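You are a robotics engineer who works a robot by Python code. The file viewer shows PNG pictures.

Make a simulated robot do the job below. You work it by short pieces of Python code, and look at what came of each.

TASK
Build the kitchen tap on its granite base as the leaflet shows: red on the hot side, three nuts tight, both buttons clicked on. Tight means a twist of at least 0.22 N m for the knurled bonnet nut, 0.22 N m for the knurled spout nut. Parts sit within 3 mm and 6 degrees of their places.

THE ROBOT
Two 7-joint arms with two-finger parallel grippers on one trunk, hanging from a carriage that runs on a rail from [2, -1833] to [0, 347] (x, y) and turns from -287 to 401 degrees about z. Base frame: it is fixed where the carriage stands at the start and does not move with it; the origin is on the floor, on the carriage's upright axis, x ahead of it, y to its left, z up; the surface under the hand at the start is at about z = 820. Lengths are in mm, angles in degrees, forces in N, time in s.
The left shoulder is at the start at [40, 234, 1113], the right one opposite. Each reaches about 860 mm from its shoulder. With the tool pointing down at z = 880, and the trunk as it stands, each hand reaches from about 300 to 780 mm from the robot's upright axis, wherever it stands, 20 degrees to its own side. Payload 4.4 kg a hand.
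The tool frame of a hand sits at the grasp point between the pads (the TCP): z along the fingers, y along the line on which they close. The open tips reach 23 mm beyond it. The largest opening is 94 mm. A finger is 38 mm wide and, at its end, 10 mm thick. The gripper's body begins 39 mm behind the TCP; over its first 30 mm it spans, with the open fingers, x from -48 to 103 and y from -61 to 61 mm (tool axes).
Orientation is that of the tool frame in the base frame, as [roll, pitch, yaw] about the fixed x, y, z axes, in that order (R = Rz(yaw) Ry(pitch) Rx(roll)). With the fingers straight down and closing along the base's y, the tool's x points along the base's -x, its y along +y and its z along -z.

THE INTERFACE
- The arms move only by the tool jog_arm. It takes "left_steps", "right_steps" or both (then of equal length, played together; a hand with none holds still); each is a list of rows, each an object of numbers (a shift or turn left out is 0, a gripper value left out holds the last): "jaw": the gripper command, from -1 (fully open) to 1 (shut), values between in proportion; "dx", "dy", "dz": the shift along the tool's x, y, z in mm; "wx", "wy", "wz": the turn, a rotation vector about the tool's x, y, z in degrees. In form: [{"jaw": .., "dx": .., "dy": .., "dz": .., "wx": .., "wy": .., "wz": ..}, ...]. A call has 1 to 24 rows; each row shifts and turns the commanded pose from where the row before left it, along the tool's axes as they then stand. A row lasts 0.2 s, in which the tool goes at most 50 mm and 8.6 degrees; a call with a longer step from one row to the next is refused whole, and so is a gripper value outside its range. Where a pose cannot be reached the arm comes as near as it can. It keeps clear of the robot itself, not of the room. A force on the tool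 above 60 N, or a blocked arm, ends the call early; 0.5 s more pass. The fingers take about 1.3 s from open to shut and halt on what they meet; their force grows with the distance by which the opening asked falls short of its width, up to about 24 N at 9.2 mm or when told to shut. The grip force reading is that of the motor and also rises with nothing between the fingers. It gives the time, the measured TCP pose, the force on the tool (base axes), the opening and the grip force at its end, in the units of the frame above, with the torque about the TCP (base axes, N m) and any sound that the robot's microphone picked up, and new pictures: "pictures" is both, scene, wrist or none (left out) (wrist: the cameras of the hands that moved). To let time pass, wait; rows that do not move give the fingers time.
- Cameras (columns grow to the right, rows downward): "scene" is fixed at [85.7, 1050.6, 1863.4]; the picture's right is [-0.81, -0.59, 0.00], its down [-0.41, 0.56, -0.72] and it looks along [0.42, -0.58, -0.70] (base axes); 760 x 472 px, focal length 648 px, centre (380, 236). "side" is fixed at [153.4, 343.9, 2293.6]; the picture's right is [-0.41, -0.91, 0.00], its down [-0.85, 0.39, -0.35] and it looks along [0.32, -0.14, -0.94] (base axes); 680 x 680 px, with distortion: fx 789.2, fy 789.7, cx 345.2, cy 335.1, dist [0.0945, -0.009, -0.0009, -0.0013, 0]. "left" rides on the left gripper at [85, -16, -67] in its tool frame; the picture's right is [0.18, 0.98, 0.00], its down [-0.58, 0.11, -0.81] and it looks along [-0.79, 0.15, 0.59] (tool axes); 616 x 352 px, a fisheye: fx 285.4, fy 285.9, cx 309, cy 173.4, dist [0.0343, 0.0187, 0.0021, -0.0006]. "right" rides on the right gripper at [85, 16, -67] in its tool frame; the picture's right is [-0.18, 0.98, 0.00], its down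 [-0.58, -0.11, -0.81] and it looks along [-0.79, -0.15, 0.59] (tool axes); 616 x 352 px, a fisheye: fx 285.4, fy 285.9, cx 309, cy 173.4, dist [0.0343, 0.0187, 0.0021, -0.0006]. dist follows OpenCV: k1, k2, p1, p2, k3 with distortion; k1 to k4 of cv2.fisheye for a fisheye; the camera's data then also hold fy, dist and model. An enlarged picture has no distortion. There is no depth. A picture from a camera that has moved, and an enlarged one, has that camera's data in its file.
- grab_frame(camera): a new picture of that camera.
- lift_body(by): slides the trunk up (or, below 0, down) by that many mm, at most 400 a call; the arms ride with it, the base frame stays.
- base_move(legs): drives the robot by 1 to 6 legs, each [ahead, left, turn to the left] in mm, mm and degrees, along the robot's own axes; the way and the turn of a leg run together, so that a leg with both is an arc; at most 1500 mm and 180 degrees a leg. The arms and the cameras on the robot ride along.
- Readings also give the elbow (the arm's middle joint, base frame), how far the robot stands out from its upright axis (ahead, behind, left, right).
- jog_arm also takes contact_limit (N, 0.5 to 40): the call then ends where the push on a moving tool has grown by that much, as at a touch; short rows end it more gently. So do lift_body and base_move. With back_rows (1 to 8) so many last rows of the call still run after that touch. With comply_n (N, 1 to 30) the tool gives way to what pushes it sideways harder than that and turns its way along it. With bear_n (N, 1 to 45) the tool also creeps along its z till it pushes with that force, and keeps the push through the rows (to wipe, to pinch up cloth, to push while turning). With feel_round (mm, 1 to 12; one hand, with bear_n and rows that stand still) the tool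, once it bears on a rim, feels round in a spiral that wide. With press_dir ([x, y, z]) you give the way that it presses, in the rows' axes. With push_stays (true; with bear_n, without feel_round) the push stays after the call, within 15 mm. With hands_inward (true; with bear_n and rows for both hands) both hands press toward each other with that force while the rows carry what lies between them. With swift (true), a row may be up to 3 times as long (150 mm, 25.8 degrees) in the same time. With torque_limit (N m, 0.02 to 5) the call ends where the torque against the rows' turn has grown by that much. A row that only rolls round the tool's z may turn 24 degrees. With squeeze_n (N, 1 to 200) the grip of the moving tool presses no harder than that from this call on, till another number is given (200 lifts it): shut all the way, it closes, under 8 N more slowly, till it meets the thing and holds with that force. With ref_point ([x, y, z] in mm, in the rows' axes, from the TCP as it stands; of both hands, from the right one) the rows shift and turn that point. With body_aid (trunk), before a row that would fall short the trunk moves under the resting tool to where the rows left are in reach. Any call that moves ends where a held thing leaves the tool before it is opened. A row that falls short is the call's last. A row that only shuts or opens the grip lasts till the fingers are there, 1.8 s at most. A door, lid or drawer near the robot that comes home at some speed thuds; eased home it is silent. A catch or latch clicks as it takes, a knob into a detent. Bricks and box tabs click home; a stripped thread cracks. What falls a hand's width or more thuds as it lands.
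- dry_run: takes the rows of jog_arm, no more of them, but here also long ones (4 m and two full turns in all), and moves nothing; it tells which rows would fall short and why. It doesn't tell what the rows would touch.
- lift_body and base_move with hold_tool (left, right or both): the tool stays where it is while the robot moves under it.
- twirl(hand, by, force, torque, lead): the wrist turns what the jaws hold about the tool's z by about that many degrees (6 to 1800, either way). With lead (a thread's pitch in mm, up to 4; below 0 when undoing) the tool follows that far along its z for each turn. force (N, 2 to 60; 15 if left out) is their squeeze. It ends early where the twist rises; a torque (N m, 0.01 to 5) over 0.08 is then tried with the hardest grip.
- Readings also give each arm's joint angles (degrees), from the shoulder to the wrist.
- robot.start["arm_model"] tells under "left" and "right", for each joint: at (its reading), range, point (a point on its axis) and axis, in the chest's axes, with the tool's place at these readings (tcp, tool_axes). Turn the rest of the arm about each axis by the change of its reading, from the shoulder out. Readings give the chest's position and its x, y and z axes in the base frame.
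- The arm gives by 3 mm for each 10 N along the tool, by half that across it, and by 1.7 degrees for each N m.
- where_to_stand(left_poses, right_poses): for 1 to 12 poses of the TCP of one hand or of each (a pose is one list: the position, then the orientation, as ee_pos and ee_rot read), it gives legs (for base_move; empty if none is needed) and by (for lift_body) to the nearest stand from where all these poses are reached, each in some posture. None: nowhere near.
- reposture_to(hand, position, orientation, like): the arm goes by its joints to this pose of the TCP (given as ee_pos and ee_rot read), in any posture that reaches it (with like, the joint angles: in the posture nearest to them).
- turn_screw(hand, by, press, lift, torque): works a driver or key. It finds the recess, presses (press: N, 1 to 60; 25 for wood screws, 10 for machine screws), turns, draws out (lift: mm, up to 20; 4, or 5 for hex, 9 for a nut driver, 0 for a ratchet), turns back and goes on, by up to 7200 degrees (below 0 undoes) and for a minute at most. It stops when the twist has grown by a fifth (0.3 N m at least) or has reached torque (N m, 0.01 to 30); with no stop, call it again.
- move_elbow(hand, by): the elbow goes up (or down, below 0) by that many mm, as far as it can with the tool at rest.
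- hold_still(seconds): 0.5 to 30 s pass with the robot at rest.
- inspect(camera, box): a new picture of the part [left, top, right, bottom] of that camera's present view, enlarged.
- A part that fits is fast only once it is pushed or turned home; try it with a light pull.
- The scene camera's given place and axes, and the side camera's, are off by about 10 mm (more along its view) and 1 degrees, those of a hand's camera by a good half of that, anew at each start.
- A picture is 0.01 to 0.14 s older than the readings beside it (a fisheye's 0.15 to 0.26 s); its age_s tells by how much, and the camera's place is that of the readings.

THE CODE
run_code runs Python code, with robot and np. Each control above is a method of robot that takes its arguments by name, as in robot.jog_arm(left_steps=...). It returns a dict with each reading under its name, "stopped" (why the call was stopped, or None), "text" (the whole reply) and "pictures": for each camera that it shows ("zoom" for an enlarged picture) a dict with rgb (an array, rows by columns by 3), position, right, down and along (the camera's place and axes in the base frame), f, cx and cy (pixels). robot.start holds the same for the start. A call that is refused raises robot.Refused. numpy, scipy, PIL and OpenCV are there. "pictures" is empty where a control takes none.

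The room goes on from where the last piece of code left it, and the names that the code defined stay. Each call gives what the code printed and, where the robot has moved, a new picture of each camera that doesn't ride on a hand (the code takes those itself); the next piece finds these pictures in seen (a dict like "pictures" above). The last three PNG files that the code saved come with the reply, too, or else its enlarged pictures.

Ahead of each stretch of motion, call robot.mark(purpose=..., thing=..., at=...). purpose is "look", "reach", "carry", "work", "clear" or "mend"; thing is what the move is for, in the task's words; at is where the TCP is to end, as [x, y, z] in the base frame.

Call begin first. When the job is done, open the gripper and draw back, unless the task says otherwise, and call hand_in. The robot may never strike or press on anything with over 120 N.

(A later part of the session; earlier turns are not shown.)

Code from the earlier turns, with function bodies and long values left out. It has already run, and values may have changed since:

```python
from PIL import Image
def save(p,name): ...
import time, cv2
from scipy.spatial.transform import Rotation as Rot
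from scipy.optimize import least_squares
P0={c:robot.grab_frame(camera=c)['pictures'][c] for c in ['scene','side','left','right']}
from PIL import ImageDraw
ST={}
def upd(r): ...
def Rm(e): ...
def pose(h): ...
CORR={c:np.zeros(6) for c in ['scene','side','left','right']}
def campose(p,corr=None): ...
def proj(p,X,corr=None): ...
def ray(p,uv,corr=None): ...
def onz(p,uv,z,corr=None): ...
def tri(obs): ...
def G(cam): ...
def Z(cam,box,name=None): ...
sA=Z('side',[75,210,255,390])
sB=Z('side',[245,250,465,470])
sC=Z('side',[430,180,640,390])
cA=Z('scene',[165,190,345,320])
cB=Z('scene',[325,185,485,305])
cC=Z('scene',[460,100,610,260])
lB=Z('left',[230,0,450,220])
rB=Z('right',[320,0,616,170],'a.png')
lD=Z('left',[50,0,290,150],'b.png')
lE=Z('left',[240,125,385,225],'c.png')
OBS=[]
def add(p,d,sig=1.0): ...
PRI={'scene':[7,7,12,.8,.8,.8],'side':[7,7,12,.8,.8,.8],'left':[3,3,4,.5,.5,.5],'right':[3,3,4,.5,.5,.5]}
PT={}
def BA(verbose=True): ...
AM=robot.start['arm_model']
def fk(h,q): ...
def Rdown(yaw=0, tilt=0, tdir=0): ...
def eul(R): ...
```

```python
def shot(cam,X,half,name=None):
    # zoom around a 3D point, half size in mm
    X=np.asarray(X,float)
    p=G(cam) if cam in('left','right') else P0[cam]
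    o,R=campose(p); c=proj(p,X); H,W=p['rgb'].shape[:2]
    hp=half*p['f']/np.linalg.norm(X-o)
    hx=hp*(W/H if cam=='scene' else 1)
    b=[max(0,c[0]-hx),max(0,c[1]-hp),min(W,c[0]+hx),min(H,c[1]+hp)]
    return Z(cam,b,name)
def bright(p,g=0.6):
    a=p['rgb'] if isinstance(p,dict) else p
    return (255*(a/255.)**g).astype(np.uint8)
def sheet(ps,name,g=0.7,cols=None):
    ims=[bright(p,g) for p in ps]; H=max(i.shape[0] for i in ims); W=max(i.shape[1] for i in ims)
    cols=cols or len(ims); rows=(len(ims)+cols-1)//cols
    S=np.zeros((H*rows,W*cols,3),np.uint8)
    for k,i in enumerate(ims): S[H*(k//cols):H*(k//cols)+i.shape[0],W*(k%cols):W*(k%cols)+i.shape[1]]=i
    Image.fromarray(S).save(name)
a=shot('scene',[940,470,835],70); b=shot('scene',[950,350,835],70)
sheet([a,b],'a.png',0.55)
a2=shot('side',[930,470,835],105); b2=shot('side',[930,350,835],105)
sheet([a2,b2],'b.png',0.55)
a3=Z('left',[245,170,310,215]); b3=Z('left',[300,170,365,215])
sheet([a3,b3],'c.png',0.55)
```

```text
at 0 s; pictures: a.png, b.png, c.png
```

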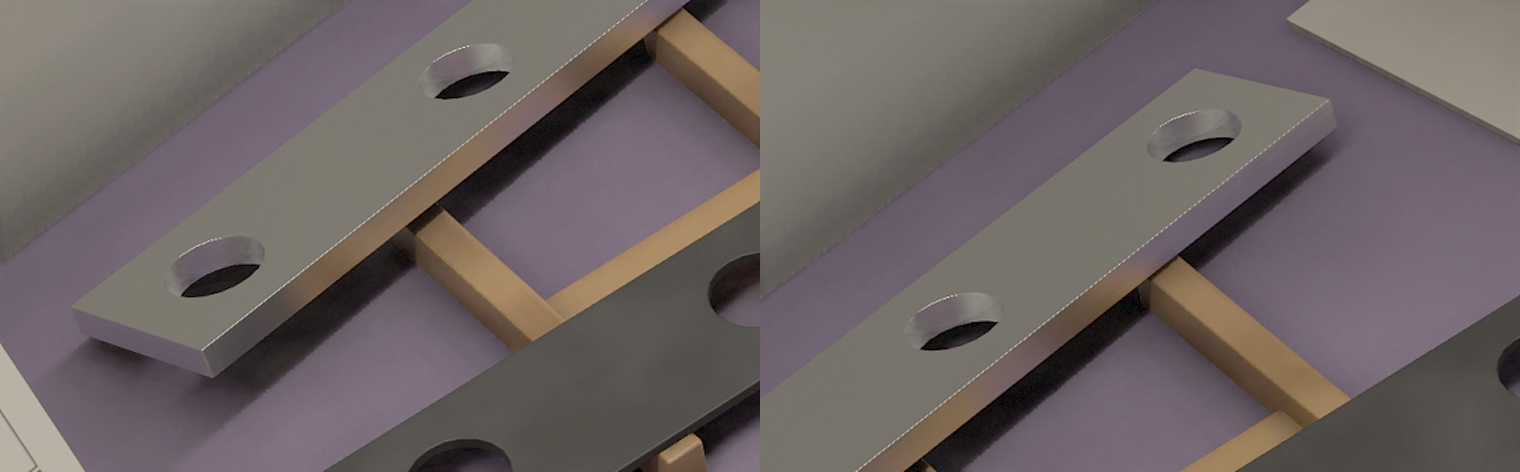

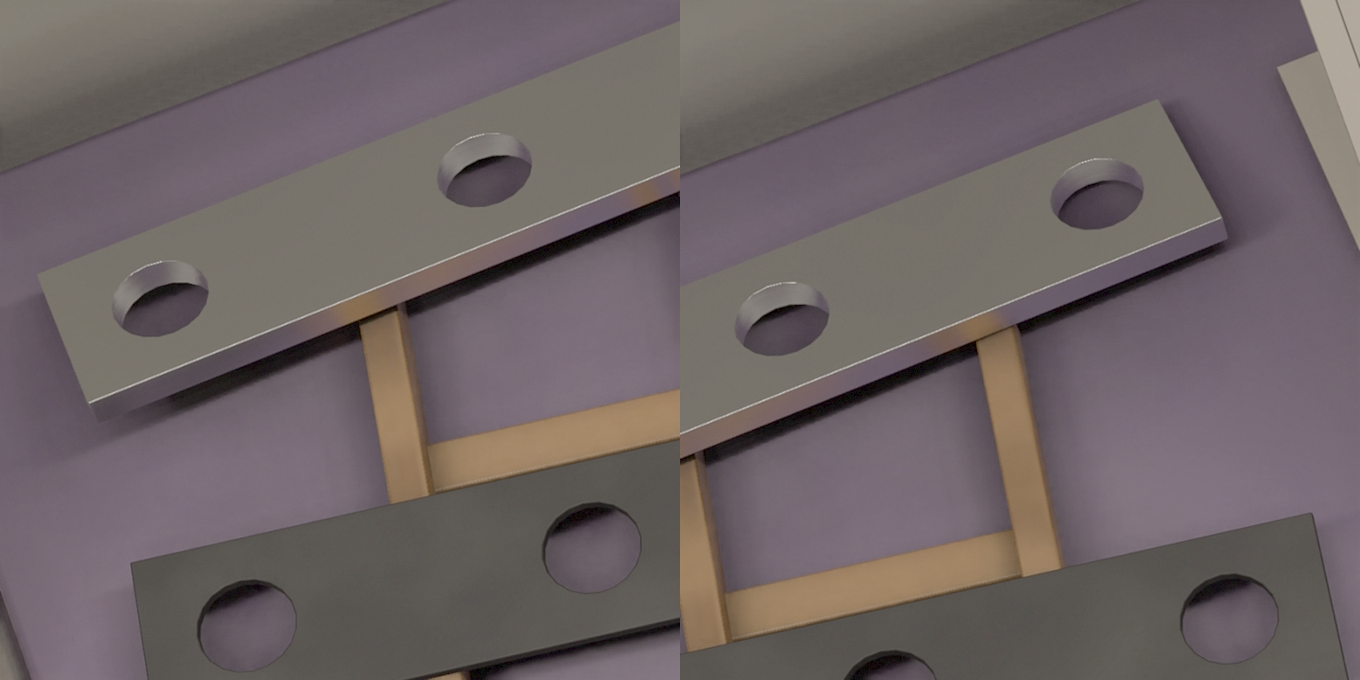

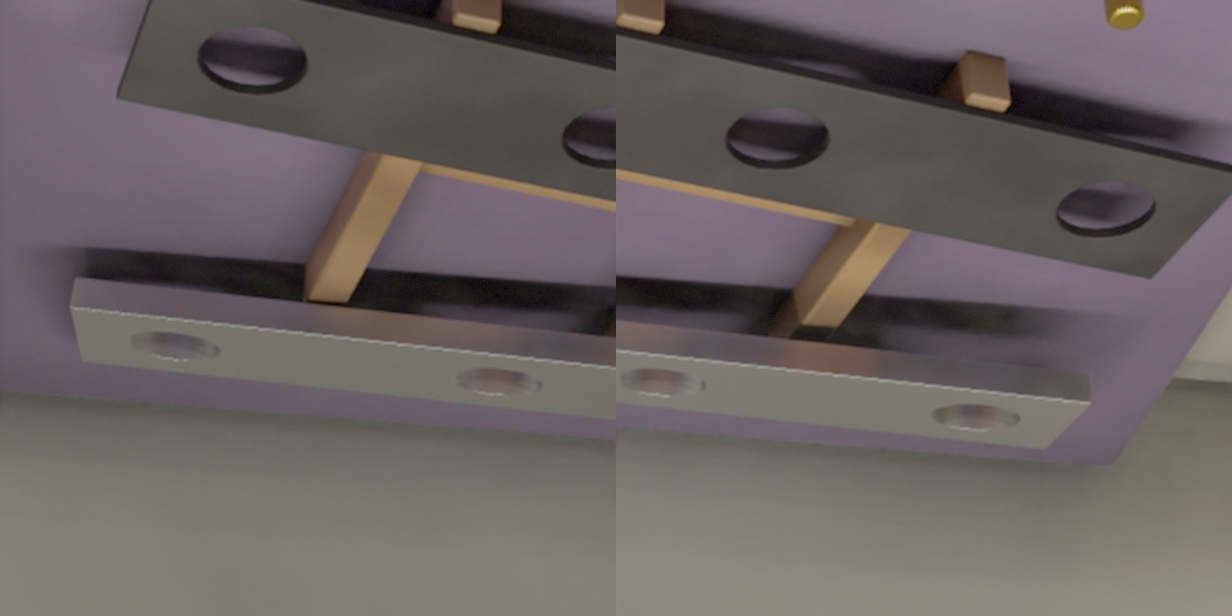

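```python
fl1=Z('left',[60,60,250,250]); fl2=Z('left',[350,80,540,270])
fr1=Z('right',[110,90,290,270]); fr2=Z('right',[380,70,560,250])
def mark_pts(p,X,col=(255,0,0),g=0.5,img=None,r=2):
    im=Image.fromarray(bright(p,g) if img is None else img); d=ImageDraw.Draw(im)
    for u,v in proj(p,np.reshape(X,(-1,3))): d.ellipse([u-r,v-r,u+r,v+r],fill=col)
    return np.array(im)
def T2W(p,X): t,R=p['tool']; return t+np.asarray(X,float)@R.T
def fpts(w): return np.array([[x,s*w/2,z] for x in(-19,19) for s in(-1,1) for z in(23,0,-23)]+[[0,s*w/2,23] for s in(-1,1)])
sheet([mark_pts(p,T2W(p,fpts(94)),g=0.4) for p in(fl1,fl2)],'a.png',1)
sheet([mark_pts(p,T2W(p,fpts(94)),g=0.4) for p in(fr1,fr2)],'b.png',1)
```

```text
at 0 s; pictures: a.png, b.png
```

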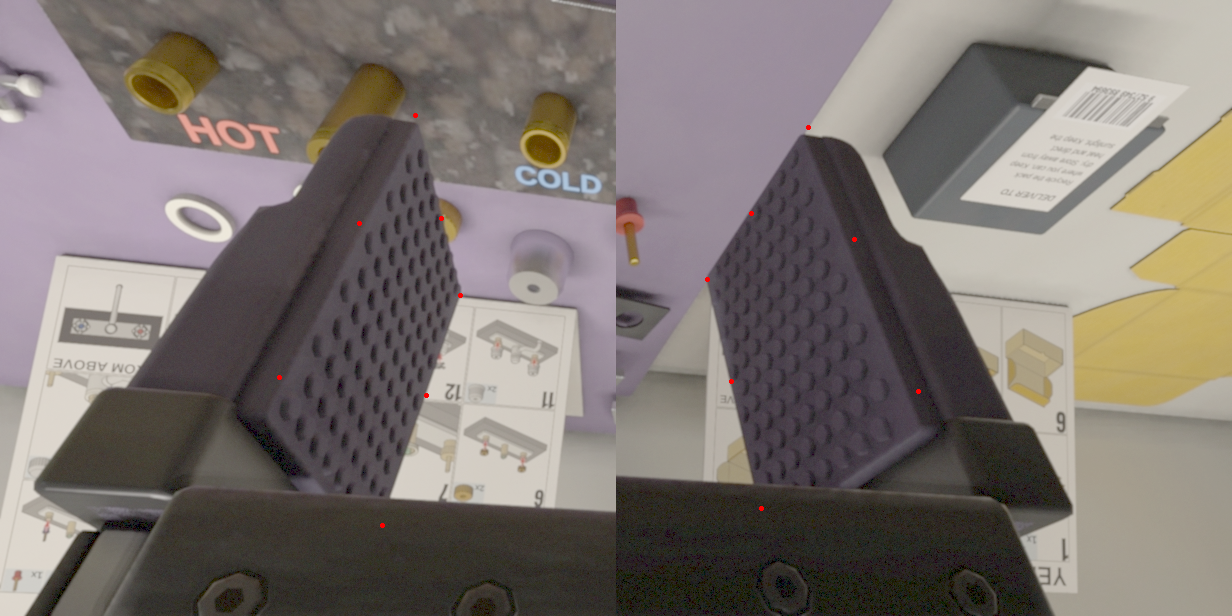

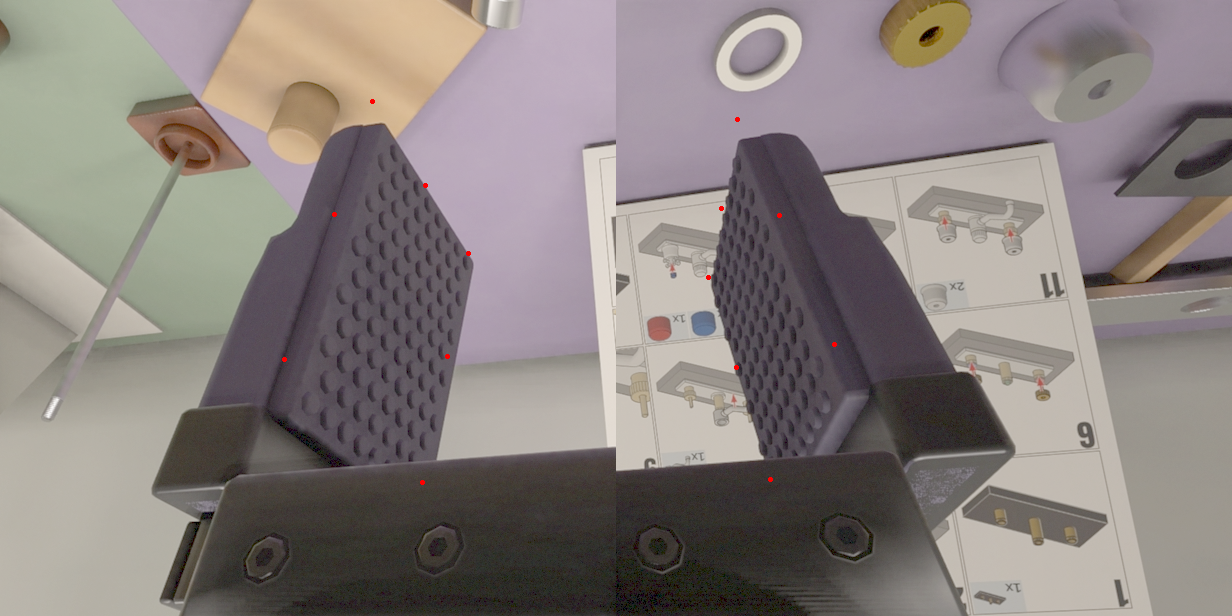

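```python
# tool-frame features: g=[hw,ztip,zb,yo,xs,zs,y1,y2]
TOBS=[]
def addT(p,s,d):
    for k,uv in d.items(): TOBS.append((k,s,p,np.array(uv,float)))
addT(fl1,-1,dict(nt=(416,124),ft=(460,291),nb=(250,412),s1=(231,600),s2=(484,607)))
addT(fl2,1,dict(nt=(189,137),ft=(92,278),nb=(321,428),s2=(169,588),s1=(359,595)))
addT(fr1,-1,dict(nt=(384,125),ft=(474,263),nb=(281,414),s1=(266,558),s2=(439,548)))
addT(fr2,1,dict(nt=(122,143),ft=(96,284),nb=(234,392),s2=(43,548),s1=(230,537)))
GP=np.array([18.5,22.5,-28,47,35,-45,40,15.])
GP0=GP.copy(); GPS=np.array([.5,.5,10,.3,30,30,30,30])
def tpt(k,s,g):
    return dict(nt=[g[0],s*g[3],g[1]],ft=[-g[0],s*g[3],g[1]],nb=[g[0],s*g[3],g[2]],s1=[g[4],s*g[6],g[5]],s2=[g[4],s*g[7],g[5]])[k]
from scipy.sparse import lil_matrix
ZPRI={}
def BA(verbose=True,only=None):
    global GP
    names=sorted({o[0] for o in OBS}); names=[n for n in names if sum(o[0]==n for o in OBS)>=2]
    obs=[o for o in OBS if o[0] in names]; cams=list(CORR)
    X0=[PT[n] if n in PT else tri([(o[1],o[2]) for o in obs if o[0]==n])[0] for n in names]
    groups={}
    for o in obs: groups.setdefault(id(o[1]),[]).append(o)
    gl=[(g[0][1],[names.index(o[0]) for o in g],np.array([o[2] for o in g]),np.array([[o[3]] for o in g])) for g in groups.values()]
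    def res(x):
        corr={c:x[6*i:6*i+6] for i,c in enumerate(cams)}; gp=x[24:32]; X=x[32:].reshape(-1,3)
        r=[((proj(p,X[ix],corr)-uv)/sg).ravel() for p,ix,uv,sg in gl]
        r+=[(proj(p,T2W(p,tpt(k,s,gp)),corr)-uv)/(2.5 if k[0]!='s' else 3) for k,s,p,uv in TOBS]
        r+=[corr[c]/np.array(PRI[c]) for c in cams]+[(gp-GP0)/GPS]
        r+=[[(X[names.index(n),2]-z)/sz] for n,(z,sz) in ZPRI.items() if n in names]
        return np.concatenate(r)
    s=least_squares(res,np.r_[np.concatenate([CORR[c] for c in cams]),GP,np.ravel(X0)],loss='soft_l1',f_scale=2,max_nfev=25)
    for i,c in enumerate(cams): CORR[c]=s.x[6*i:6*i+6]
    GP=s.x[24:32]
    cov=np.linalg.inv(s.jac.T@s.jac); sd=np.sqrt(np.diag(cov))
    for i,n in enumerate(names):
        PT[n]=s.x[32+3*i:35+3*i]
        if verbose and (only is None or n in only): print(n,PT[n],sd[32+3*i:35+3*i],[round(float(np.linalg.norm(proj(o[1],PT[n])-o[2])),1) for o in obs if o[0]==n])
    for i,c in enumerate(cams): print(c,CORR[c],sd[6*i:6*i+6])
    print('gp',GP,[round(float(np.linalg.norm(proj(p,T2W(p,tpt(k,s,GP)))-uv)),1) for k,s,p,uv in TOBS])
t0=time.time();BA();print(time.time()-t0)
```

```text
b_fl [646.3  304.63 847.61] [1.75 0.97 1.99] [0.5, 0.1, 4.0, 4.6]
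b_fr [647.8  -31.66 847.56] [1.7  1.   2.42] [0.9, 0.7, 0.6]
b_nl [509.05 303.78 850.98] [1.71 1.02 2.46] [1.5, 3.3]
b_nr [512.47 -31.75 848.65] [1.31 0.79 1.89] [1.5, 1.0, 0.3]
bbtn [484.5  -85.14 831.89] [1.57 1.43 2.78] [0.5, 0.3]
bellA [633.51 384.59 858.66] [1.88 1.11 2.21] [1.1, 1.6]
bellB [734.61 214.26 857.75] [1.87 0.96 2.08] [0.6, 0.5, 0.7, 0.7]
cold [578.48 237.83 889.47] [1.43 0.8  1.61] [0.7, 0.9, 0.5, 1.0]
g_fl [882.4  546.78 832.4 ] [2.61 1.83 2.65] [1.0, 0.1, 1.0]
g_fr [835.9  287.74 834.19] [2.31 1.14 2.54] [0.6, 0.2, 0.4]
g_nl [828.23 555.51 832.33] [2.43 1.78 2.49] [0.7, 0.6, 0.5]
g_nr [782.05 297.18 833.23] [2.15 1.07 2.43] [0.2, 1.2, 0.9]
gh_l [850.9  521.81 832.79] [2.48 1.71 2.56] [0.6, 0.7, 0.6]
gh_m [832.31 421.58 834.47] [2.36 1.4  2.49] [0.4, 0.3, 0.3]
gh_r [814.62 321.7  834.89] [2.26 1.16 2.47] [0.5, 0.4, 0.5]
green [436.94  31.39 853.86] [1.29 1.21 2.16] [1.2, 0.9, 0.6]
hA [ 631.4  -113.15  840.96] [1.82 1.48 2.65] [0.2, 0.2]
hB [ 500.46 -245.84  838.04] [1.78 2.   3.22] [0.2, 0.1]
hot [579.51  34.39 890.24] [1.29 0.74 1.74] [2.0, 0.8, 0.8]
mid [580.28 137.06 924.2 ] [1.25 0.79 1.45] [1.5, 1.9, 0.3]
nutA [698.52 293.75 832.81] [1.9  0.98 2.11] [0.3, 0.6, 0.6, 1.2, 0.6]
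nutB [706.26 136.48 833.08] [1.82 0.93 2.17] [0.5, 0.4, 0.6]
p_fl [980.24 543.08 835.49] [2.95 1.96 2.93] [0.6, 0.6, 0.4]
p_fr [989.94 279.53 822.41] [2.93 1.39 3.07] [0.5, 0.4, 0.4]
p_nl [926.57 539.38 851.44] [2.72 1.85 2.7 ] [0.4, 0.6, 0.5]
p_nr [937.7  277.07 835.6 ] [2.69 1.3  2.86] [0.5, 0.8, 1.2]
ph_l [954.78 511.29 842.88] [2.82 1.82 2.82] [0.5, 0.4, 0.4]
ph_m [959.28 410.28 837.  ] [2.81 1.56 2.86] [0.5, 0.5, 0.3]
ph_r [963.33 309.13 831.81] [2.8  1.38 2.93] [0.4, 0.2, 0.6]
rbtn [ 450.78 -342.17  832.77] [1.86 2.47 3.58] [0.2, 0.1]
red [716.97 476.98 879.2 ] [1.99 1.36 2.03] [0.5, 0.1, 0.4]
ring1 [705.43  57.45 825.96] [1.85 0.96 2.34] [0.4, 0.3, 0.9]
ring2 [738.05 -43.13 824.13] [2.09 1.22 2.72] [1.3, 0.5, 2.0, 0.5]
scene [-1.79  0.43 -0.28 -0.57  0.33 -0.49] [3.86 4.08 4.61 0.19 0.17 0.18]
side [-1.13 -3.75 11.02 -0.07 -0.25 -0.48] [4.57 4.82 3.56 0.2  0.18 0.14]
left [ 2.93  1.68 10.54  0.74  0.65  0.61] [0.27 0.6  0.83 0.2  0.13 0.11]
right [-3.54  0.16 -6.47  0.46 -0.55 -0.27] [0.37 0.71 0.92 0.27 0.18 0.12]
gp [ 18.04  22.52 -27.59  47.08  23.54 -46.4   39.01  21.44] [4.1, 2.4, 6.8, 1.2, 2.7, 4.9, 3.0, 5.2, 0.7, 1.0, 4.1, 4.3, 2.0, 1.6, 0.9, 4.1, 2.6, 4.0, 0.9, 0.5]
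4.4021124839782715
at 0 s; pictures: none, as the robot has not moved
```

```python
EQZ=[['g_fl','g_fr','g_nl','g_nr','gh_l','gh_m','gh_r'],['b_fl','b_fr','b_nl','b_nr'],['hot','cold'],['nutA','nutB'],['ring1','ring2'],['bellA','bellB'],['rbtn','bbtn'],['hA','hB'],['seat1','seat2'],['red','blue']]
def BA(verbose=True,only=None):
    global GP
    names=sorted({o[0] for o in OBS}); names=[n for n in names if sum(o[0]==n for o in OBS)>=2]
    obs=[o for o in OBS if o[0] in names]; cams=list(CORR)
    X0=[PT[n] if n in PT else tri([(o[1],o[2]) for o in obs if o[0]==n])[0] for n in names]
    groups={}
    for o in obs: groups.setdefault(id(o[1]),[]).append(o)
    gl=[(g[0][1],[names.index(o[0]) for o in g],np.array([o[2] for o in g]),np.array([[o[3]] for o in g])) for g in groups.values()]
    eq=[[names.index(n) for n in g if n in names] for g in EQZ]; eq=[e for e in eq if len(e)>1]
    def res(x):
        corr={c:x[6*i:6*i+6] for i,c in enumerate(cams)}; gp=x[24:32]; X=x[32:].reshape(-1,3)
        r=[((proj(p,X[ix],corr)-uv)/sg).ravel() for p,ix,uv,sg in gl]
        r+=[(proj(p,T2W(p,tpt(k,s,gp)),corr)-uv)/(3.5 if k[0]!='s' else 3) for k,s,p,uv in TOBS]
        r+=[corr[c]/np.array(PRI[c]) for c in cams]+[(gp-GP0)/GPS]
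        r+=[[(X[names.index(n),2]-z)/sz] for n,(z,sz) in ZPRI.items() if n in names]
        r+=[(X[e,2]-X[e,2].mean())/0.15 for e in eq]
        return np.concatenate(r)
    s=least_squares(res,np.r_[np.concatenate([CORR[c] for c in cams]),GP,np.ravel(X0)],loss='soft_l1',f_scale=2,max_nfev=25)
    for i,c in enumerate(cams): CORR[c]=s.x[6*i:6*i+6]
    GP=s.x[24:32]
    cov=np.linalg.inv(s.jac.T@s.jac); sd=np.sqrt(np.diag(cov))
    for i,n in enumerate(names):
        PT[n]=s.x[32+3*i:35+3*i]
        if verbose and (only is None or n in only): print(n,PT[n],sd[32+3*i:35+3*i],[round(float(np.linalg.norm(proj(o[1],PT[n])-o[2])),1) for o in obs if o[0]==n])
    for i,c in enumerate(cams): print(c,CORR[c],sd[6*i:6*i+6])
    print('gp',GP,[round(float(np.linalg.norm(proj(p,T2W(p,tpt(k,s,GP)))-uv)),1) for k,s,p,uv in TOBS])
cD=Z('scene',[330,300,450,395]); sD=Z('side',[150,430,260,540])
add(lB,dict(seat1=(405,143),seat2=(498,159),blue=(323,164)))
sheet([cD,sD],'a.png')
sheet([shot('scene',PT['red']-[0,0,30],55),shot('scene',PT['cold'],55)],'b.png',0.55)
sheet([shot('scene',PT['mid']-[0,0,30],55),shot('scene',(PT['nutB']+PT['bellB'])/2,55)],'c.png',0.55)
```

```text
at 0 s; pictures: a.png, b.png, c.png
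```

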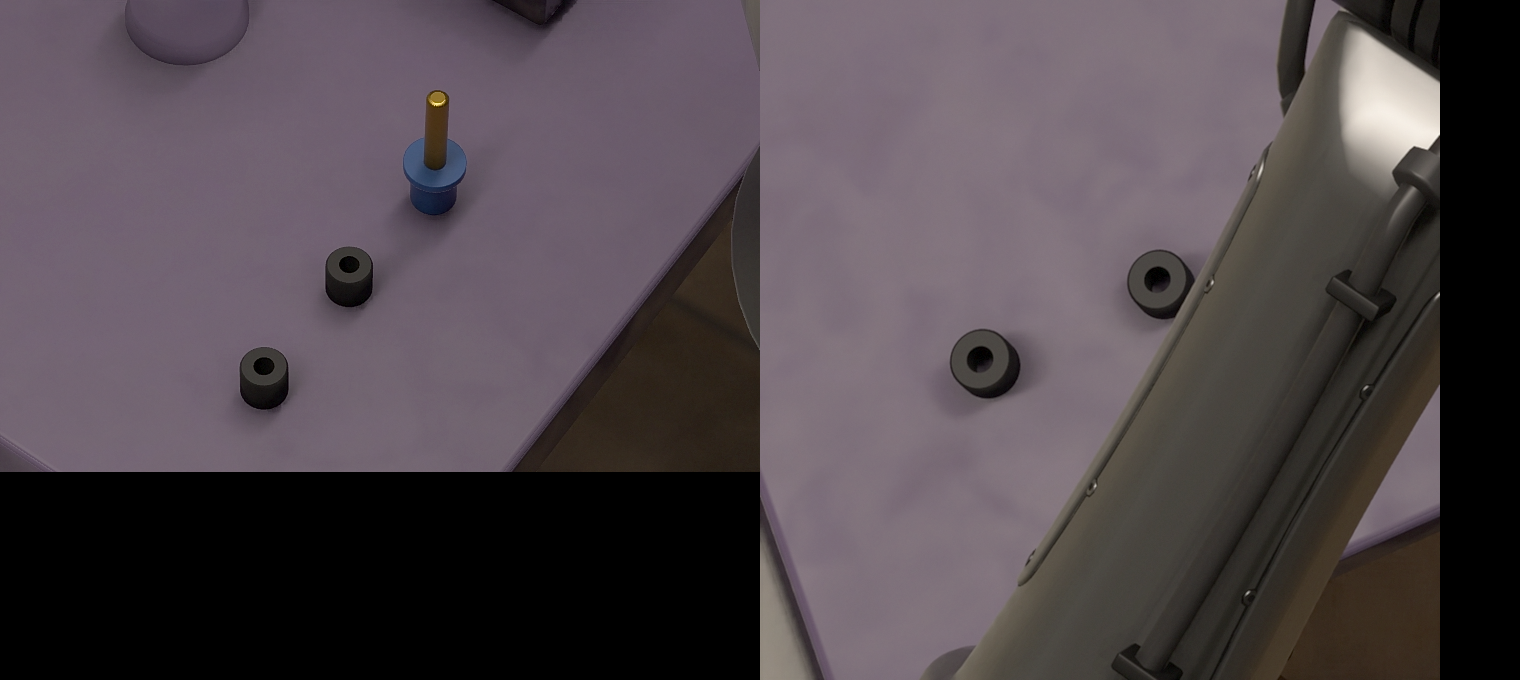

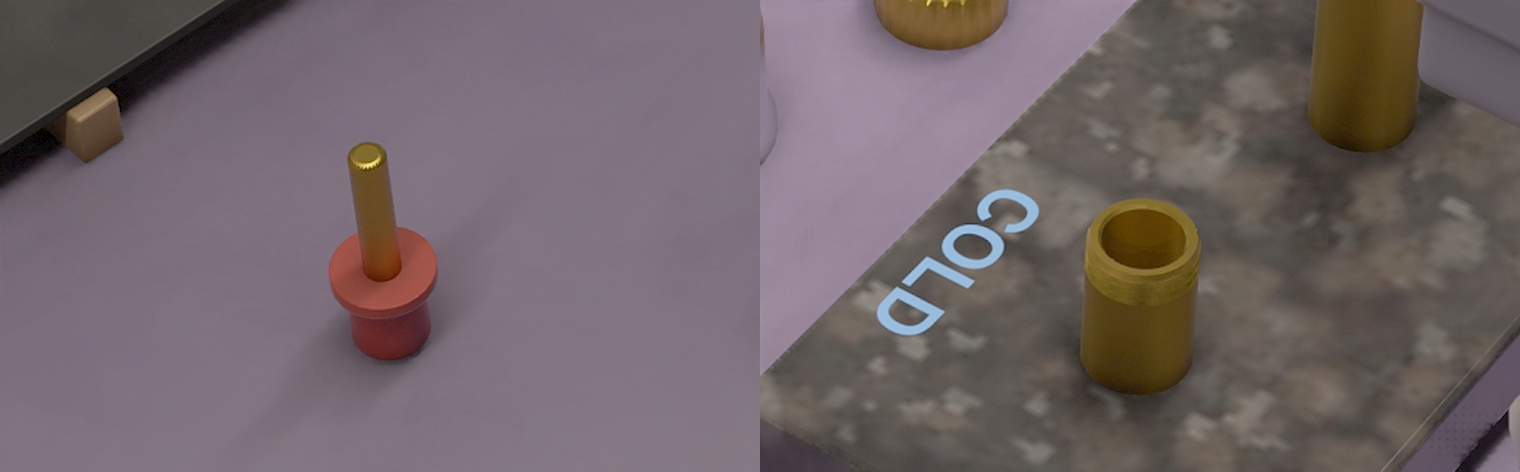

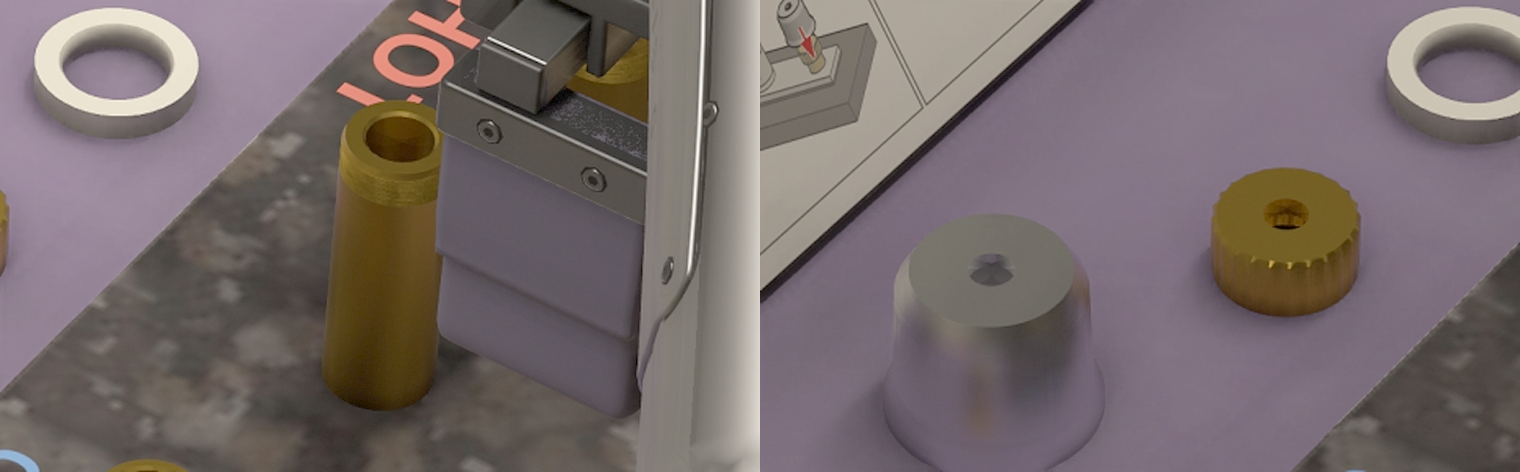

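```python
from scipy.ndimage import map_coordinates, gaussian_filter
add(cD,dict(seat1=(349,264),seat2=(264,366),blue=(437,98))); add(sD,dict(seat1=(1157-760,279),seat2=(980-760,359)))
BA()
def basis(n):
    n=np.asarray(n,float); n=n/np.linalg.norm(n); a=np.array([1.,0,0]) if abs(n[0])<.9 else np.array([0,1.,0])
    e1=a-n*(a@n); e1/=np.linalg.norm(e1); return e1,np.cross(n,e1),n
def circ(X,r,n=(0,0,1),ang=None):
    e1,e2,_=basis(n); a=np.radians(np.arange(0,360,4) if ang is None else ang)
    return np.asarray(X)+r*(np.outer(np.cos(a),e1)+np.outer(np.sin(a),e2))
def fitc(p,X,r,n=(0,0,1),ang=None,win=(1.5,0.8,0.5),fixr=False,sm=1.0):
    if '_f' not in p or p.get('_sm')!=sm: p['_f']=[gaussian_filter((p['rgb'][...,k]/255.)**0.6,sm) for k in range(3)]; p['_sm']=sm
    X=np.array(X,float); e1,e2,n=basis(n); a=np.radians(np.arange(0,360,4) if ang is None else np.asarray(ang,float))
    D=np.outer(np.cos(a),e1)+np.outer(np.sin(a),e2); H,W=p['rgb'].shape[:2]
    for w in win:
        s=np.linspace(-w,w,41); Pn=X+D[:,None,:]*(r+s)[None,:,None]; uv=proj(p,Pn)
        I=np.stack([map_coordinates(f,[uv[...,1]-.5+PXO,uv[...,0]-.5+PXO],order=1,mode='nearest') for f in p['_f']],-1)
        g=np.linalg.norm(np.gradient(I,axis=1),axis=-1); k=g[:,1:-1].argmax(1)+1; i=np.arange(len(a))
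        gm=g[i,k]; lo=np.maximum(g-0.6*gm[:,None],0)*(np.abs(np.arange(41)[None]-k[:,None])<=8); ss=(lo*s).sum(1)/(lo.sum(1)+1e-12)
        ok=(uv[:,20,0]>1)&(uv[:,20,0]<W-1)&(uv[:,20,1]>1)&(uv[:,20,1]<H-1)&(k>1)&(k<39)
        A=np.c_[np.cos(a),np.sin(a),np.ones(len(a))*(0 if fixr else 1)]; wt=ok*np.minimum(gm/np.median(gm),1.5); w0=wt.copy()
        for it in range(12):
            x=np.linalg.lstsq(A*wt[:,None],ss*wt,rcond=None)[0]; e=ss-A@x; wt=w0/np.sqrt(1+(e/max(0.08,w*0.12))**2)
        X=X+x[0]*e1+x[1]*e2; r=r+x[2]
    return X,r,float(np.median(np.abs(e[ok]))) if ok.any() else 9
PXO=0.5
def draw(p,curves,g=0.6,col=(0,255,0),dots=True,img=None):
    im=Image.fromarray(bright(p,g) if img is None else img); d=ImageDraw.Draw(im)
    for c in curves:
        uv=proj(p,np.reshape(c,(-1,3)))
        if dots:
            for u,v in uv: d.rectangle([u-.5,v-.5,u+.5,v+.5],fill=col)
        else: d.line([tuple(x) for x in uv],fill=col)
    return np.array(im)
ims=[]
for n,rs in dict(cold=[9.7,12],mid=[8,12],hot=[9.7,12],nutA=[4.7,16],bellA=[4.7,18],ring1=[13.5,19],seat2=[3.5,9],green=[6],rbtn=[9],hB=[5,10]).items():
    p=shot('side',PT[n],45); cs=[]
    for r0 in rs:
        X,r,e=fitc(p,PT[n],r0); print(n,X,round(r,2),round(e,2)); cs.append(circ(X,r))
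    ims.append(draw(p,cs)[140:540,140:540])
sheet(ims,'a.png',1,cols=4)
```

```text
b_fl [648.29 305.28 848.51] [1.5  0.92 1.76] [0.8, 0.4, 3.7, 4.9]
b_fr [648.91 -31.14 848.51] [1.57 0.89 1.77] [0.9, 0.5, 0.8]
b_nl [512.41 303.64 848.53] [1.26 0.82 1.77] [1.5, 2.5]
b_nr [513.8  -31.32 848.51] [1.23 0.75 1.76] [1.6, 1.2, 0.1]
bbtn [485.62 -84.52 832.01] [1.48 1.28 2.47] [0.6, 0.4]
bellA [636.03 385.19 858.93] [1.5  1.05 1.86] [0.8, 1.1]
bellB [736.22 214.66 858.92] [1.67 0.91 1.86] [0.5, 0.4, 0.6, 0.7]
blue [499.71 401.49 880.45] [1.1  0.91 1.7 ] [0.2, 0.1]
cold [580.11 238.45 889.85] [1.23 0.74 1.53] [0.8, 1.8, 0.9, 1.4]
g_fl [883.58 547.   835.76] [2.32 1.8  2.03] [1.2, 0.4, 1.0]
g_fr [837.58 288.02 835.79] [1.99 1.13 2.03] [0.5, 0.2, 0.8]
g_nl [829.41 555.83 835.74] [2.13 1.74 2.03] [0.5, 0.9, 1.3]
g_nr [783.14 297.73 835.75] [1.8  1.05 2.03] [0.3, 1.7, 0.6]
gh_l [852.28 522.12 835.76] [2.18 1.68 2.03] [0.5, 0.6, 1.0]
gh_m [834.46 421.92 835.81] [2.04 1.38 2.03] [0.8, 1.0, 0.6]
gh_r [816.81 321.95 835.81] [1.93 1.15 2.03] [1.0, 1.0, 0.7]
green [438.29  31.86 853.24] [1.2  1.15 2.1 ] [1.3, 1.1, 0.3]
hA [ 633.13 -113.58  839.73] [1.76 1.34 2.37] [0.4, 0.9]
hB [ 500.82 -244.57  839.7 ] [1.69 1.68 2.37] [0.9, 0.4]
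hot [580.88  34.64 889.88] [1.23 0.69 1.54] [2.1, 0.6, 1.3]
mid [581.67 137.63 924.32] [1.13 0.74 1.44] [1.4, 2.4, 0.7]
nutA [700.38 294.26 833.9 ] [1.63 0.93 1.92] [0.2, 0.5, 0.6, 1.2, 0.5]
nutB [707.87 136.83 833.9 ] [1.65 0.87 1.92] [0.6, 0.5, 0.7]
p_fl [981.15 543.06 839.15] [2.64 1.93 2.34] [0.5, 0.4, 0.3]
p_fr [990.49 279.78 825.8 ] [2.69 1.4  2.59] [0.6, 0.4, 0.5]
p_nl [927.78 539.5  854.62] [2.42 1.82 2.2 ] [0.4, 0.6, 0.5]
p_nr [938.54 277.35 838.51] [2.48 1.3  2.45] [0.6, 0.8, 1.3]
ph_l [955.83 511.36 846.24] [2.53 1.8  2.29] [0.7, 0.6, 0.5]
ph_m [960.2  410.43 840.24] [2.54 1.56 2.38] [0.6, 0.7, 0.4]
ph_r [964.08 309.36 834.97] [2.57 1.39 2.47] [0.6, 0.3, 0.7]
rbtn [ 451.44 -342.2   832.01] [1.82 1.99 2.47] [0.6, 0.4]
red [719.04 477.61 880.45] [1.75 1.32 1.7 ] [0.5, 0.4, 0.3]
ring1 [707.    57.61 826.39] [1.72 0.87 2.17] [0.5, 0.7, 0.6]
ring2 [738.62 -42.32 826.36] [1.91 1.05 2.18] [1.2, 0.7, 1.7, 0.6]
seat1 [501.44 456.49 833.5 ] [1.25 1.13 1.73] [1.2, 0.6, 0.4]
seat2 [500.42 512.61 833.5 ] [1.3  1.29 1.73] [0.7, 0.5, 0.1]
scene [-6.69  4.19  1.46 -0.38  0.45 -0.25] [3.02 3.1  4.05 0.14 0.14 0.14]
side [-1.33 -4.67  9.68 -0.06 -0.28 -0.37] [4.42 4.58 3.22 0.19 0.17 0.13]
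left [ 2.95  1.09 10.41  0.44  0.66  0.67] [0.28 0.57 0.87 0.15 0.12 0.1 ]
right [-3.6  -0.51 -6.49  0.15 -0.5  -0.12] [0.35 0.68 0.97 0.23 0.16 0.12]
gp [ 18.19  22.48 -27.46  47.08  23.79 -46.24  39.07  21.48] [4.5, 3.1, 7.9, 1.7, 3.0, 5.6, 2.4, 6.0, 1.4, 2.1, 5.6, 4.7, 1.9, 1.0, 0.4, 5.0, 2.1, 3.5, 0.9, 0.8]
cold [580.48 238.09 889.85] 10.69 0.01
cold [579.38 238.08 889.85] 11.68 0.09
mid [580.94 136.75 924.32] 8.69 0.01
mid [580.95 136.74 924.32] 12.69 0.01
hot [580.78  35.58 889.88] 10.7 0.01
hot [580.58  34.49 889.88] 11.72 0.11
nutA [700.09 294.73 833.9 ] 5.43 0.01
nutA [700.08 294.73 833.9 ] 16.49 0.01
bellA [634.46 385.32 858.93] 4.77 0.09
bellA [635.13 385.43 858.93] 18.91 0.02
ring1 [706.7   57.9  826.39] 14.63 0.06
ring1 [706.67  58.07 826.39] 20.9 0.02
seat2 [500.37 512.59 833.5 ] 3.93 0.01
seat2 [500.12 512.47 833.5 ] 9.14 0.03
green [438.29  30.99 853.24] 6.36 0.1
rbtn [ 451.89 -343.94  832.01] 7.96 0.01
hB [ 500.85 -244.73  839.7 ] 5.99 0.01
hB [ 500.84 -244.72  839.7 ] 10.97 0.01
at 0 s; pictures: a.png
```

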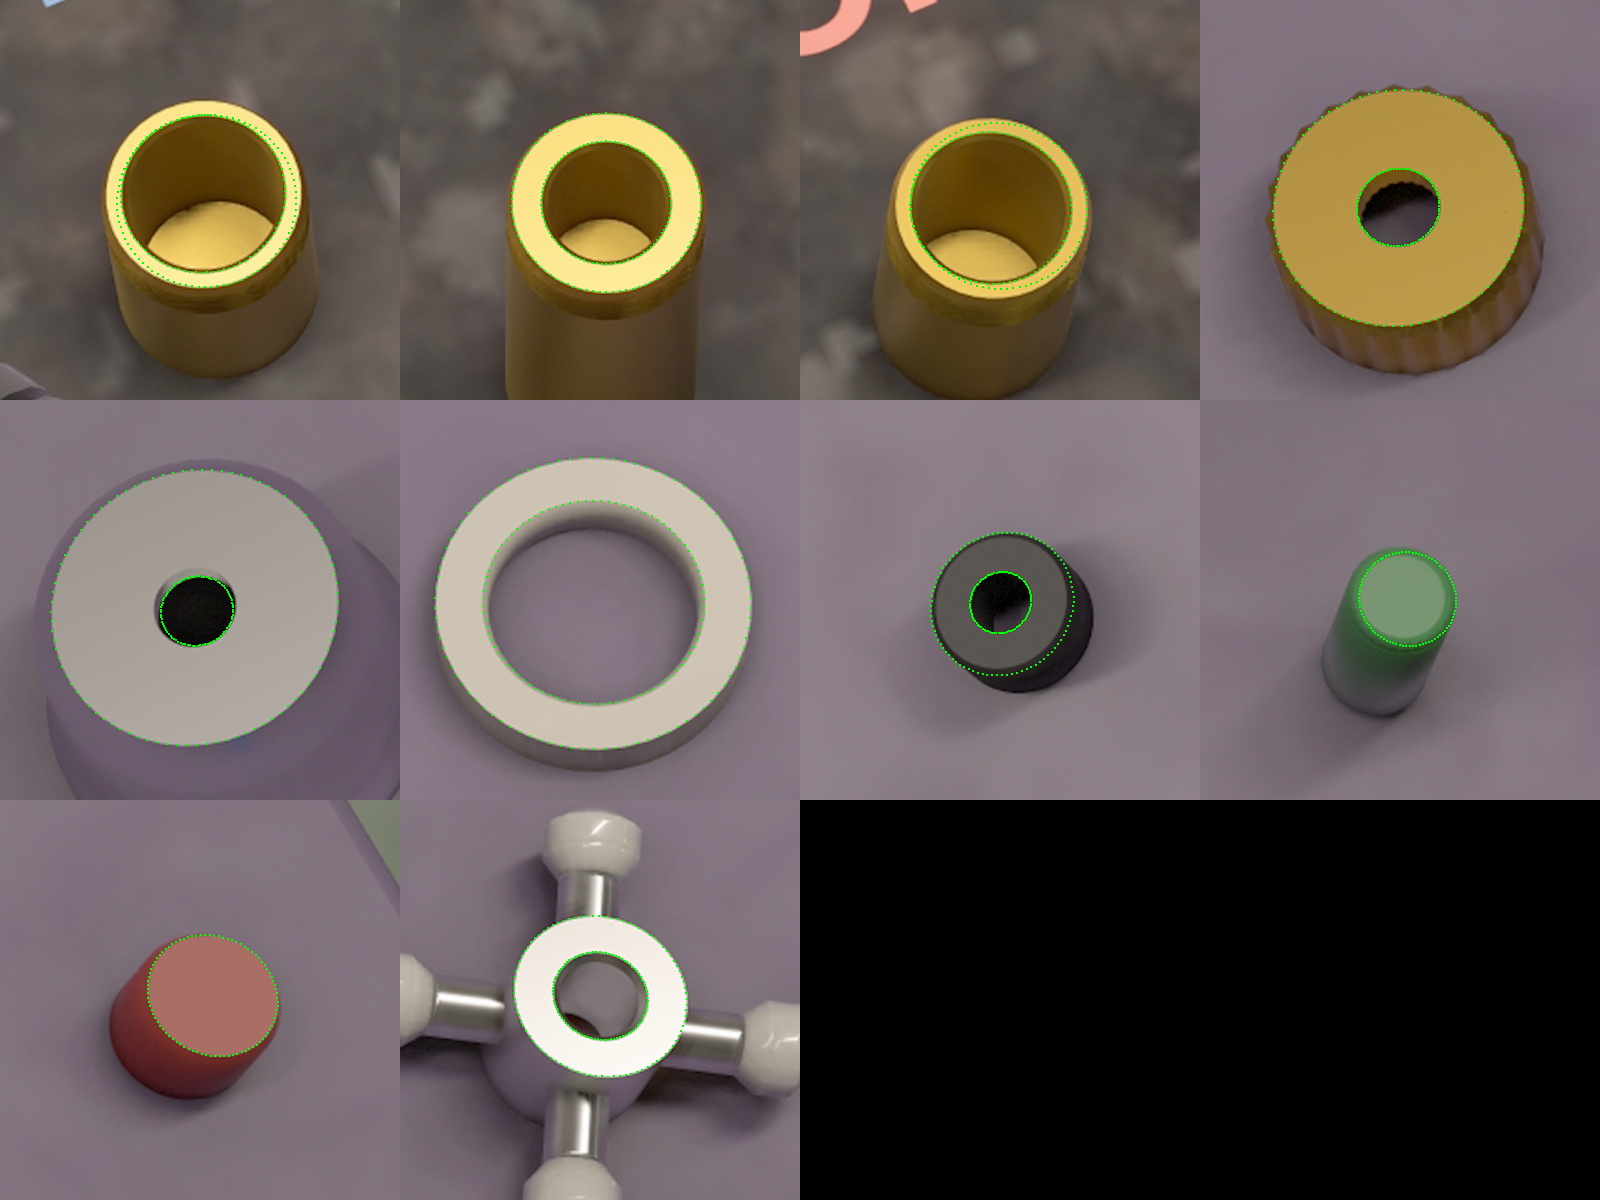

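```python
PXO=0.0
VIEW={}; VT={}
def vid(p):
    if 'tool' not in p: return None
    k=(p['cam'],)+tuple(np.round(p['position'],1))+tuple(np.round(p['along'],4))
    if k not in VIEW: VIEW[k]=np.zeros(6); VT[k]=p['tool'][0]
    return k
def nomR(p):
    R=np.array([p['right'],p['down'],p['along']],float).T; u,_,vt=np.linalg.svd(R); return u@vt
def campose(p,corr=None):
    c=(CORR if corr is None else corr)[p['cam']]; R=nomR(p)
    o=np.array(p['position'])+R@c[:3]; R=R@Rot.from_rotvec(np.radians(c[3:])).as_matrix()
    k=vid(p)
    if k is not None and corr is None:
        v=VIEW[k]; Q=Rot.from_rotvec(np.radians(v[3:])).as_matrix(); o=VT[k]+v[:3]+Q@(o-VT[k]); R=Q@R
    return o,R
def toolpose(p):
    t,R=p['tool']; v=VIEW[vid(p)]; return t+v[:3],Rot.from_rotvec(np.radians(v[3:])).as_matrix()@R
def T2W(p,X): t,R=toolpose(p); return t+np.asarray(X,float)@R.T
def W2T(p,X): t,R=toolpose(p); return (np.asarray(X,float)-t)@R
VS=np.array([.4,.4,.4,.06,.06,.06])
def dcam(p,uv): o,d=ray(p,uv); return d@campose(p)[1]
def BA(verbose=True,only=None):
    global GP
    names=sorted({o[0] for o in OBS}); names=[n for n in names if sum(o[0]==n for o in OBS)>=2]
    obs=[o for o in OBS if o[0] in names]; cams=list(CORR)
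    X0=[PT[n] if n in PT else tri([(o[1],o[2]) for o in obs if o[0]==n])[0] for n in names]
    views=list({vid(o[1]):1 for o in obs if 'tool' in o[1]}); nv=len(views)
    al=[(o[1],o[2],o[3]) for o in obs]+[(t[2],t[3],3.5) for t in TOBS]; N=len(obs)
    ci=np.array([cams.index(a[0]['cam']) for a in al]); vi=np.array([views.index(vid(a[0])) if ('tool' in a[0] and i<N) else nv for i,a in enumerate(al)])
    On=np.array([a[0]['position'] for a in al]); Rn=np.array([nomR(a[0]) for a in al]); Tn=np.array([a[0]['tool'][0] if 'tool' in a[0] else np.zeros(3) for a in al])
    Dc=np.array([dcam(a[0],a[1]) for a in al]); Bs=np.array([basis(d)[:2] for d in Dc])
    sg=np.array([a[2]*np.linalg.norm(dcam(a[0],a[1]+np.array([.707,.707]))-d) for a,d in zip(al,Dc)])
    pi=np.array([names.index(o[0]) for o in obs]); TR=np.array([t[2]['tool'][1] for t in TOBS])
    eq=[[names.index(n) for n in g if n in names] for g in EQZ]; eq=[e for e in eq if len(e)>1]
    pr=np.array([PRI[c] for c in cams]); i0=32+6*nv
    def res(x,raw=False):
        C=x[:24].reshape(4,6); gp=x[24:32]; V=np.r_[x[32:i0].reshape(-1,6),np.zeros((1,6))]; X=x[i0:].reshape(-1,3)
        W=np.r_[X[pi],Tn[N:]+np.einsum('nij,nj->ni',TR,np.array([tpt(t[0],t[1],gp) for t in TOBS]))]
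        Q=Rot.from_rotvec(np.radians(V[:,3:])).as_matrix()[vi]; RC=Rot.from_rotvec(np.radians(C[:,3:])).as_matrix()[ci]
        W=np.einsum('nji,nj->ni',Q,W-Tn-V[vi,:3])+Tn
        Y=np.einsum('nji,nj->ni',RC,np.einsum('nji,nj->ni',Rn,W-On)-C[ci,:3]); dist=np.linalg.norm(Y,axis=1,keepdims=True)
        e=np.einsum('nki,ni->nk',Bs,Y/dist)
        if raw: return np.linalg.norm(e*dist,axis=1)
        r=[(e/sg[:,None]).ravel(),(C/pr).ravel(),(gp-GP0)/GPS,(V[:-1]/VS).ravel()]
        r+=[[(X[names.index(n),2]-z)/sz] for n,(z,sz) in ZPRI.items() if n in names]
        r+=[(X[e_,2]-X[e_,2].mean())/0.1 for e_ in eq]
        return np.concatenate(r)
    s=least_squares(res,np.r_[np.concatenate([CORR[c] for c in cams]),GP,np.ravel([VIEW[v] for v in views]),np.ravel(X0)],loss='soft_l1',f_scale=1.5,max_nfev=40,x_scale='jac')
    for i,c in enumerate(cams): CORR[c]=s.x[6*i:6*i+6]
    GP=s.x[24:32]; er=res(s.x,True)
    sd=np.sqrt(np.diag(np.linalg.inv(s.jac.T@s.jac)))
    for i,v in enumerate(views): VIEW[v]=s.x[32+6*i:38+6*i]
    for i,n in enumerate(names):
        PT[n]=s.x[i0+3*i:i0+3+3*i]
        if verbose and (only is None or n in only): print(n,PT[n],sd[i0+3*i:i0+3+3*i],' '.join(o[1]['cam'][:2]+'%.1f'%er[j] for j,o in enumerate(obs) if o[0]==n))
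    if verbose:
        for i,c in enumerate(cams): print(c,CORR[c],sd[6*i:6*i+6])
        for v in views[-8:]: print(v[:4],VIEW[v])
        print('gp',GP,er[N:].round(1))
pn=np.cross(PT['p_fl']-PT['p_nr'],PT['p_nl']-PT['p_fr']); pn/=np.linalg.norm(pn)*np.sign(pn[2]); print(pn)
UP=(0,0,1)
FEAT=dict(cold=(10.7,UP),hot=(10.7,UP),mid=(8.7,UP),nutA=(5.43,UP),nutB=(5.43,UP),bellA=(18.9,UP),bellB=(18.9,UP),ring1=(20.9,UP),ring2=(20.9,UP),seat1=(3.93,UP),seat2=(3.93,UP),hA=(6,UP),hB=(6,UP),rbtn=(7.96,UP),bbtn=(7.96,UP),gh_l=(15,UP),gh_m=(15,UP),gh_r=(15,UP),ph_l=(15,pn),ph_m=(15,pn),ph_r=(15,pn))
def shotc(cam,X,half,base=None):
    X=np.asarray(X,float); p=base or (G(cam) if cam in('left','right') else P0[cam])
    o,R=campose(p); c=proj(p,X); H,W=p['rgb'].shape[:2]
    if not(4<c[0]<W-4 and 4<c[1]<H-4) or (X-o)@R[:,2]<5: return None
    hp=max(4,half*p['f']/np.linalg.norm(X-o)); hx=hp*(W/H if cam=='scene' else 1)
    return Z(cam,[max(0,c[0]-hx),max(0,c[1]-hp),min(W,c[0]+hx),min(H,c[1]+hp)])
def crop(img,c,h,out=200):
    return np.array(Image.fromarray(img).crop((int(c[0]-h),int(c[1]-h),int(c[0]+h),int(c[1]+h))).resize((out,out),Image.LANCZOS))
def label(img,t):
    im=Image.fromarray(img); ImageDraw.Draw(im).text((3,2),t,fill=(255,255,0)); return np.array(im)
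def survey(cam,names,fn='a.png',out=220,cols=7,win=(1.5,0.8,0.5),fixr=False):
    base=G(cam); res={}; ims=[]
    for n in names:
        r0,nn=FEAT[n]; p=shotc(cam,PT[n],max(r0*1.6,24),base)
        if p is None: continue
        X,r,e=fitc(p,PT[n],r0,nn,win=win,fixr=fixr); c=proj(p,X); uv=proj(p,circ(X,r,nn)); h=np.abs(uv-c).max()*(1.5 if r0>8 else 2.2)
        res[n]=(p,X,r,e); im=draw(p,[circ(X,r,nn,np.arange(0,360,10))],g=0.55)
        ims.append(label(crop(im,c,h,out),'%s r%.2f e%.2f'%(n,r,e)))
    if ims: sheet(ims,fn,1,cols=min(cols,len(ims)))
    return res
def accept(res,names=None,smm=0.1):
    for n,(p,X,r,e) in res.items():
        if names is not None and n not in names: continue
        k=vid(p)
        OBS[:]=[o for o in OBS if not(o[0]==n and o[1]['cam']==p['cam'] and vid(o[1])==k)]
        pxmm=np.linalg.norm(proj(p,X+campose(p)[1][:,0])-proj(p,X))
        q={a:b for a,b in p.items() if a not in('rgb','_f')}
        OBS.append((n,q,proj(p,X),(smm+e)*pxmm))
Ss=survey('side',list(FEAT),'a.png'); Sc=survey('scene',list(FEAT),'b.png')
```

```text
[ 0.26 -0.04  0.96]
at 0 s; pictures: a.png, b.png
```

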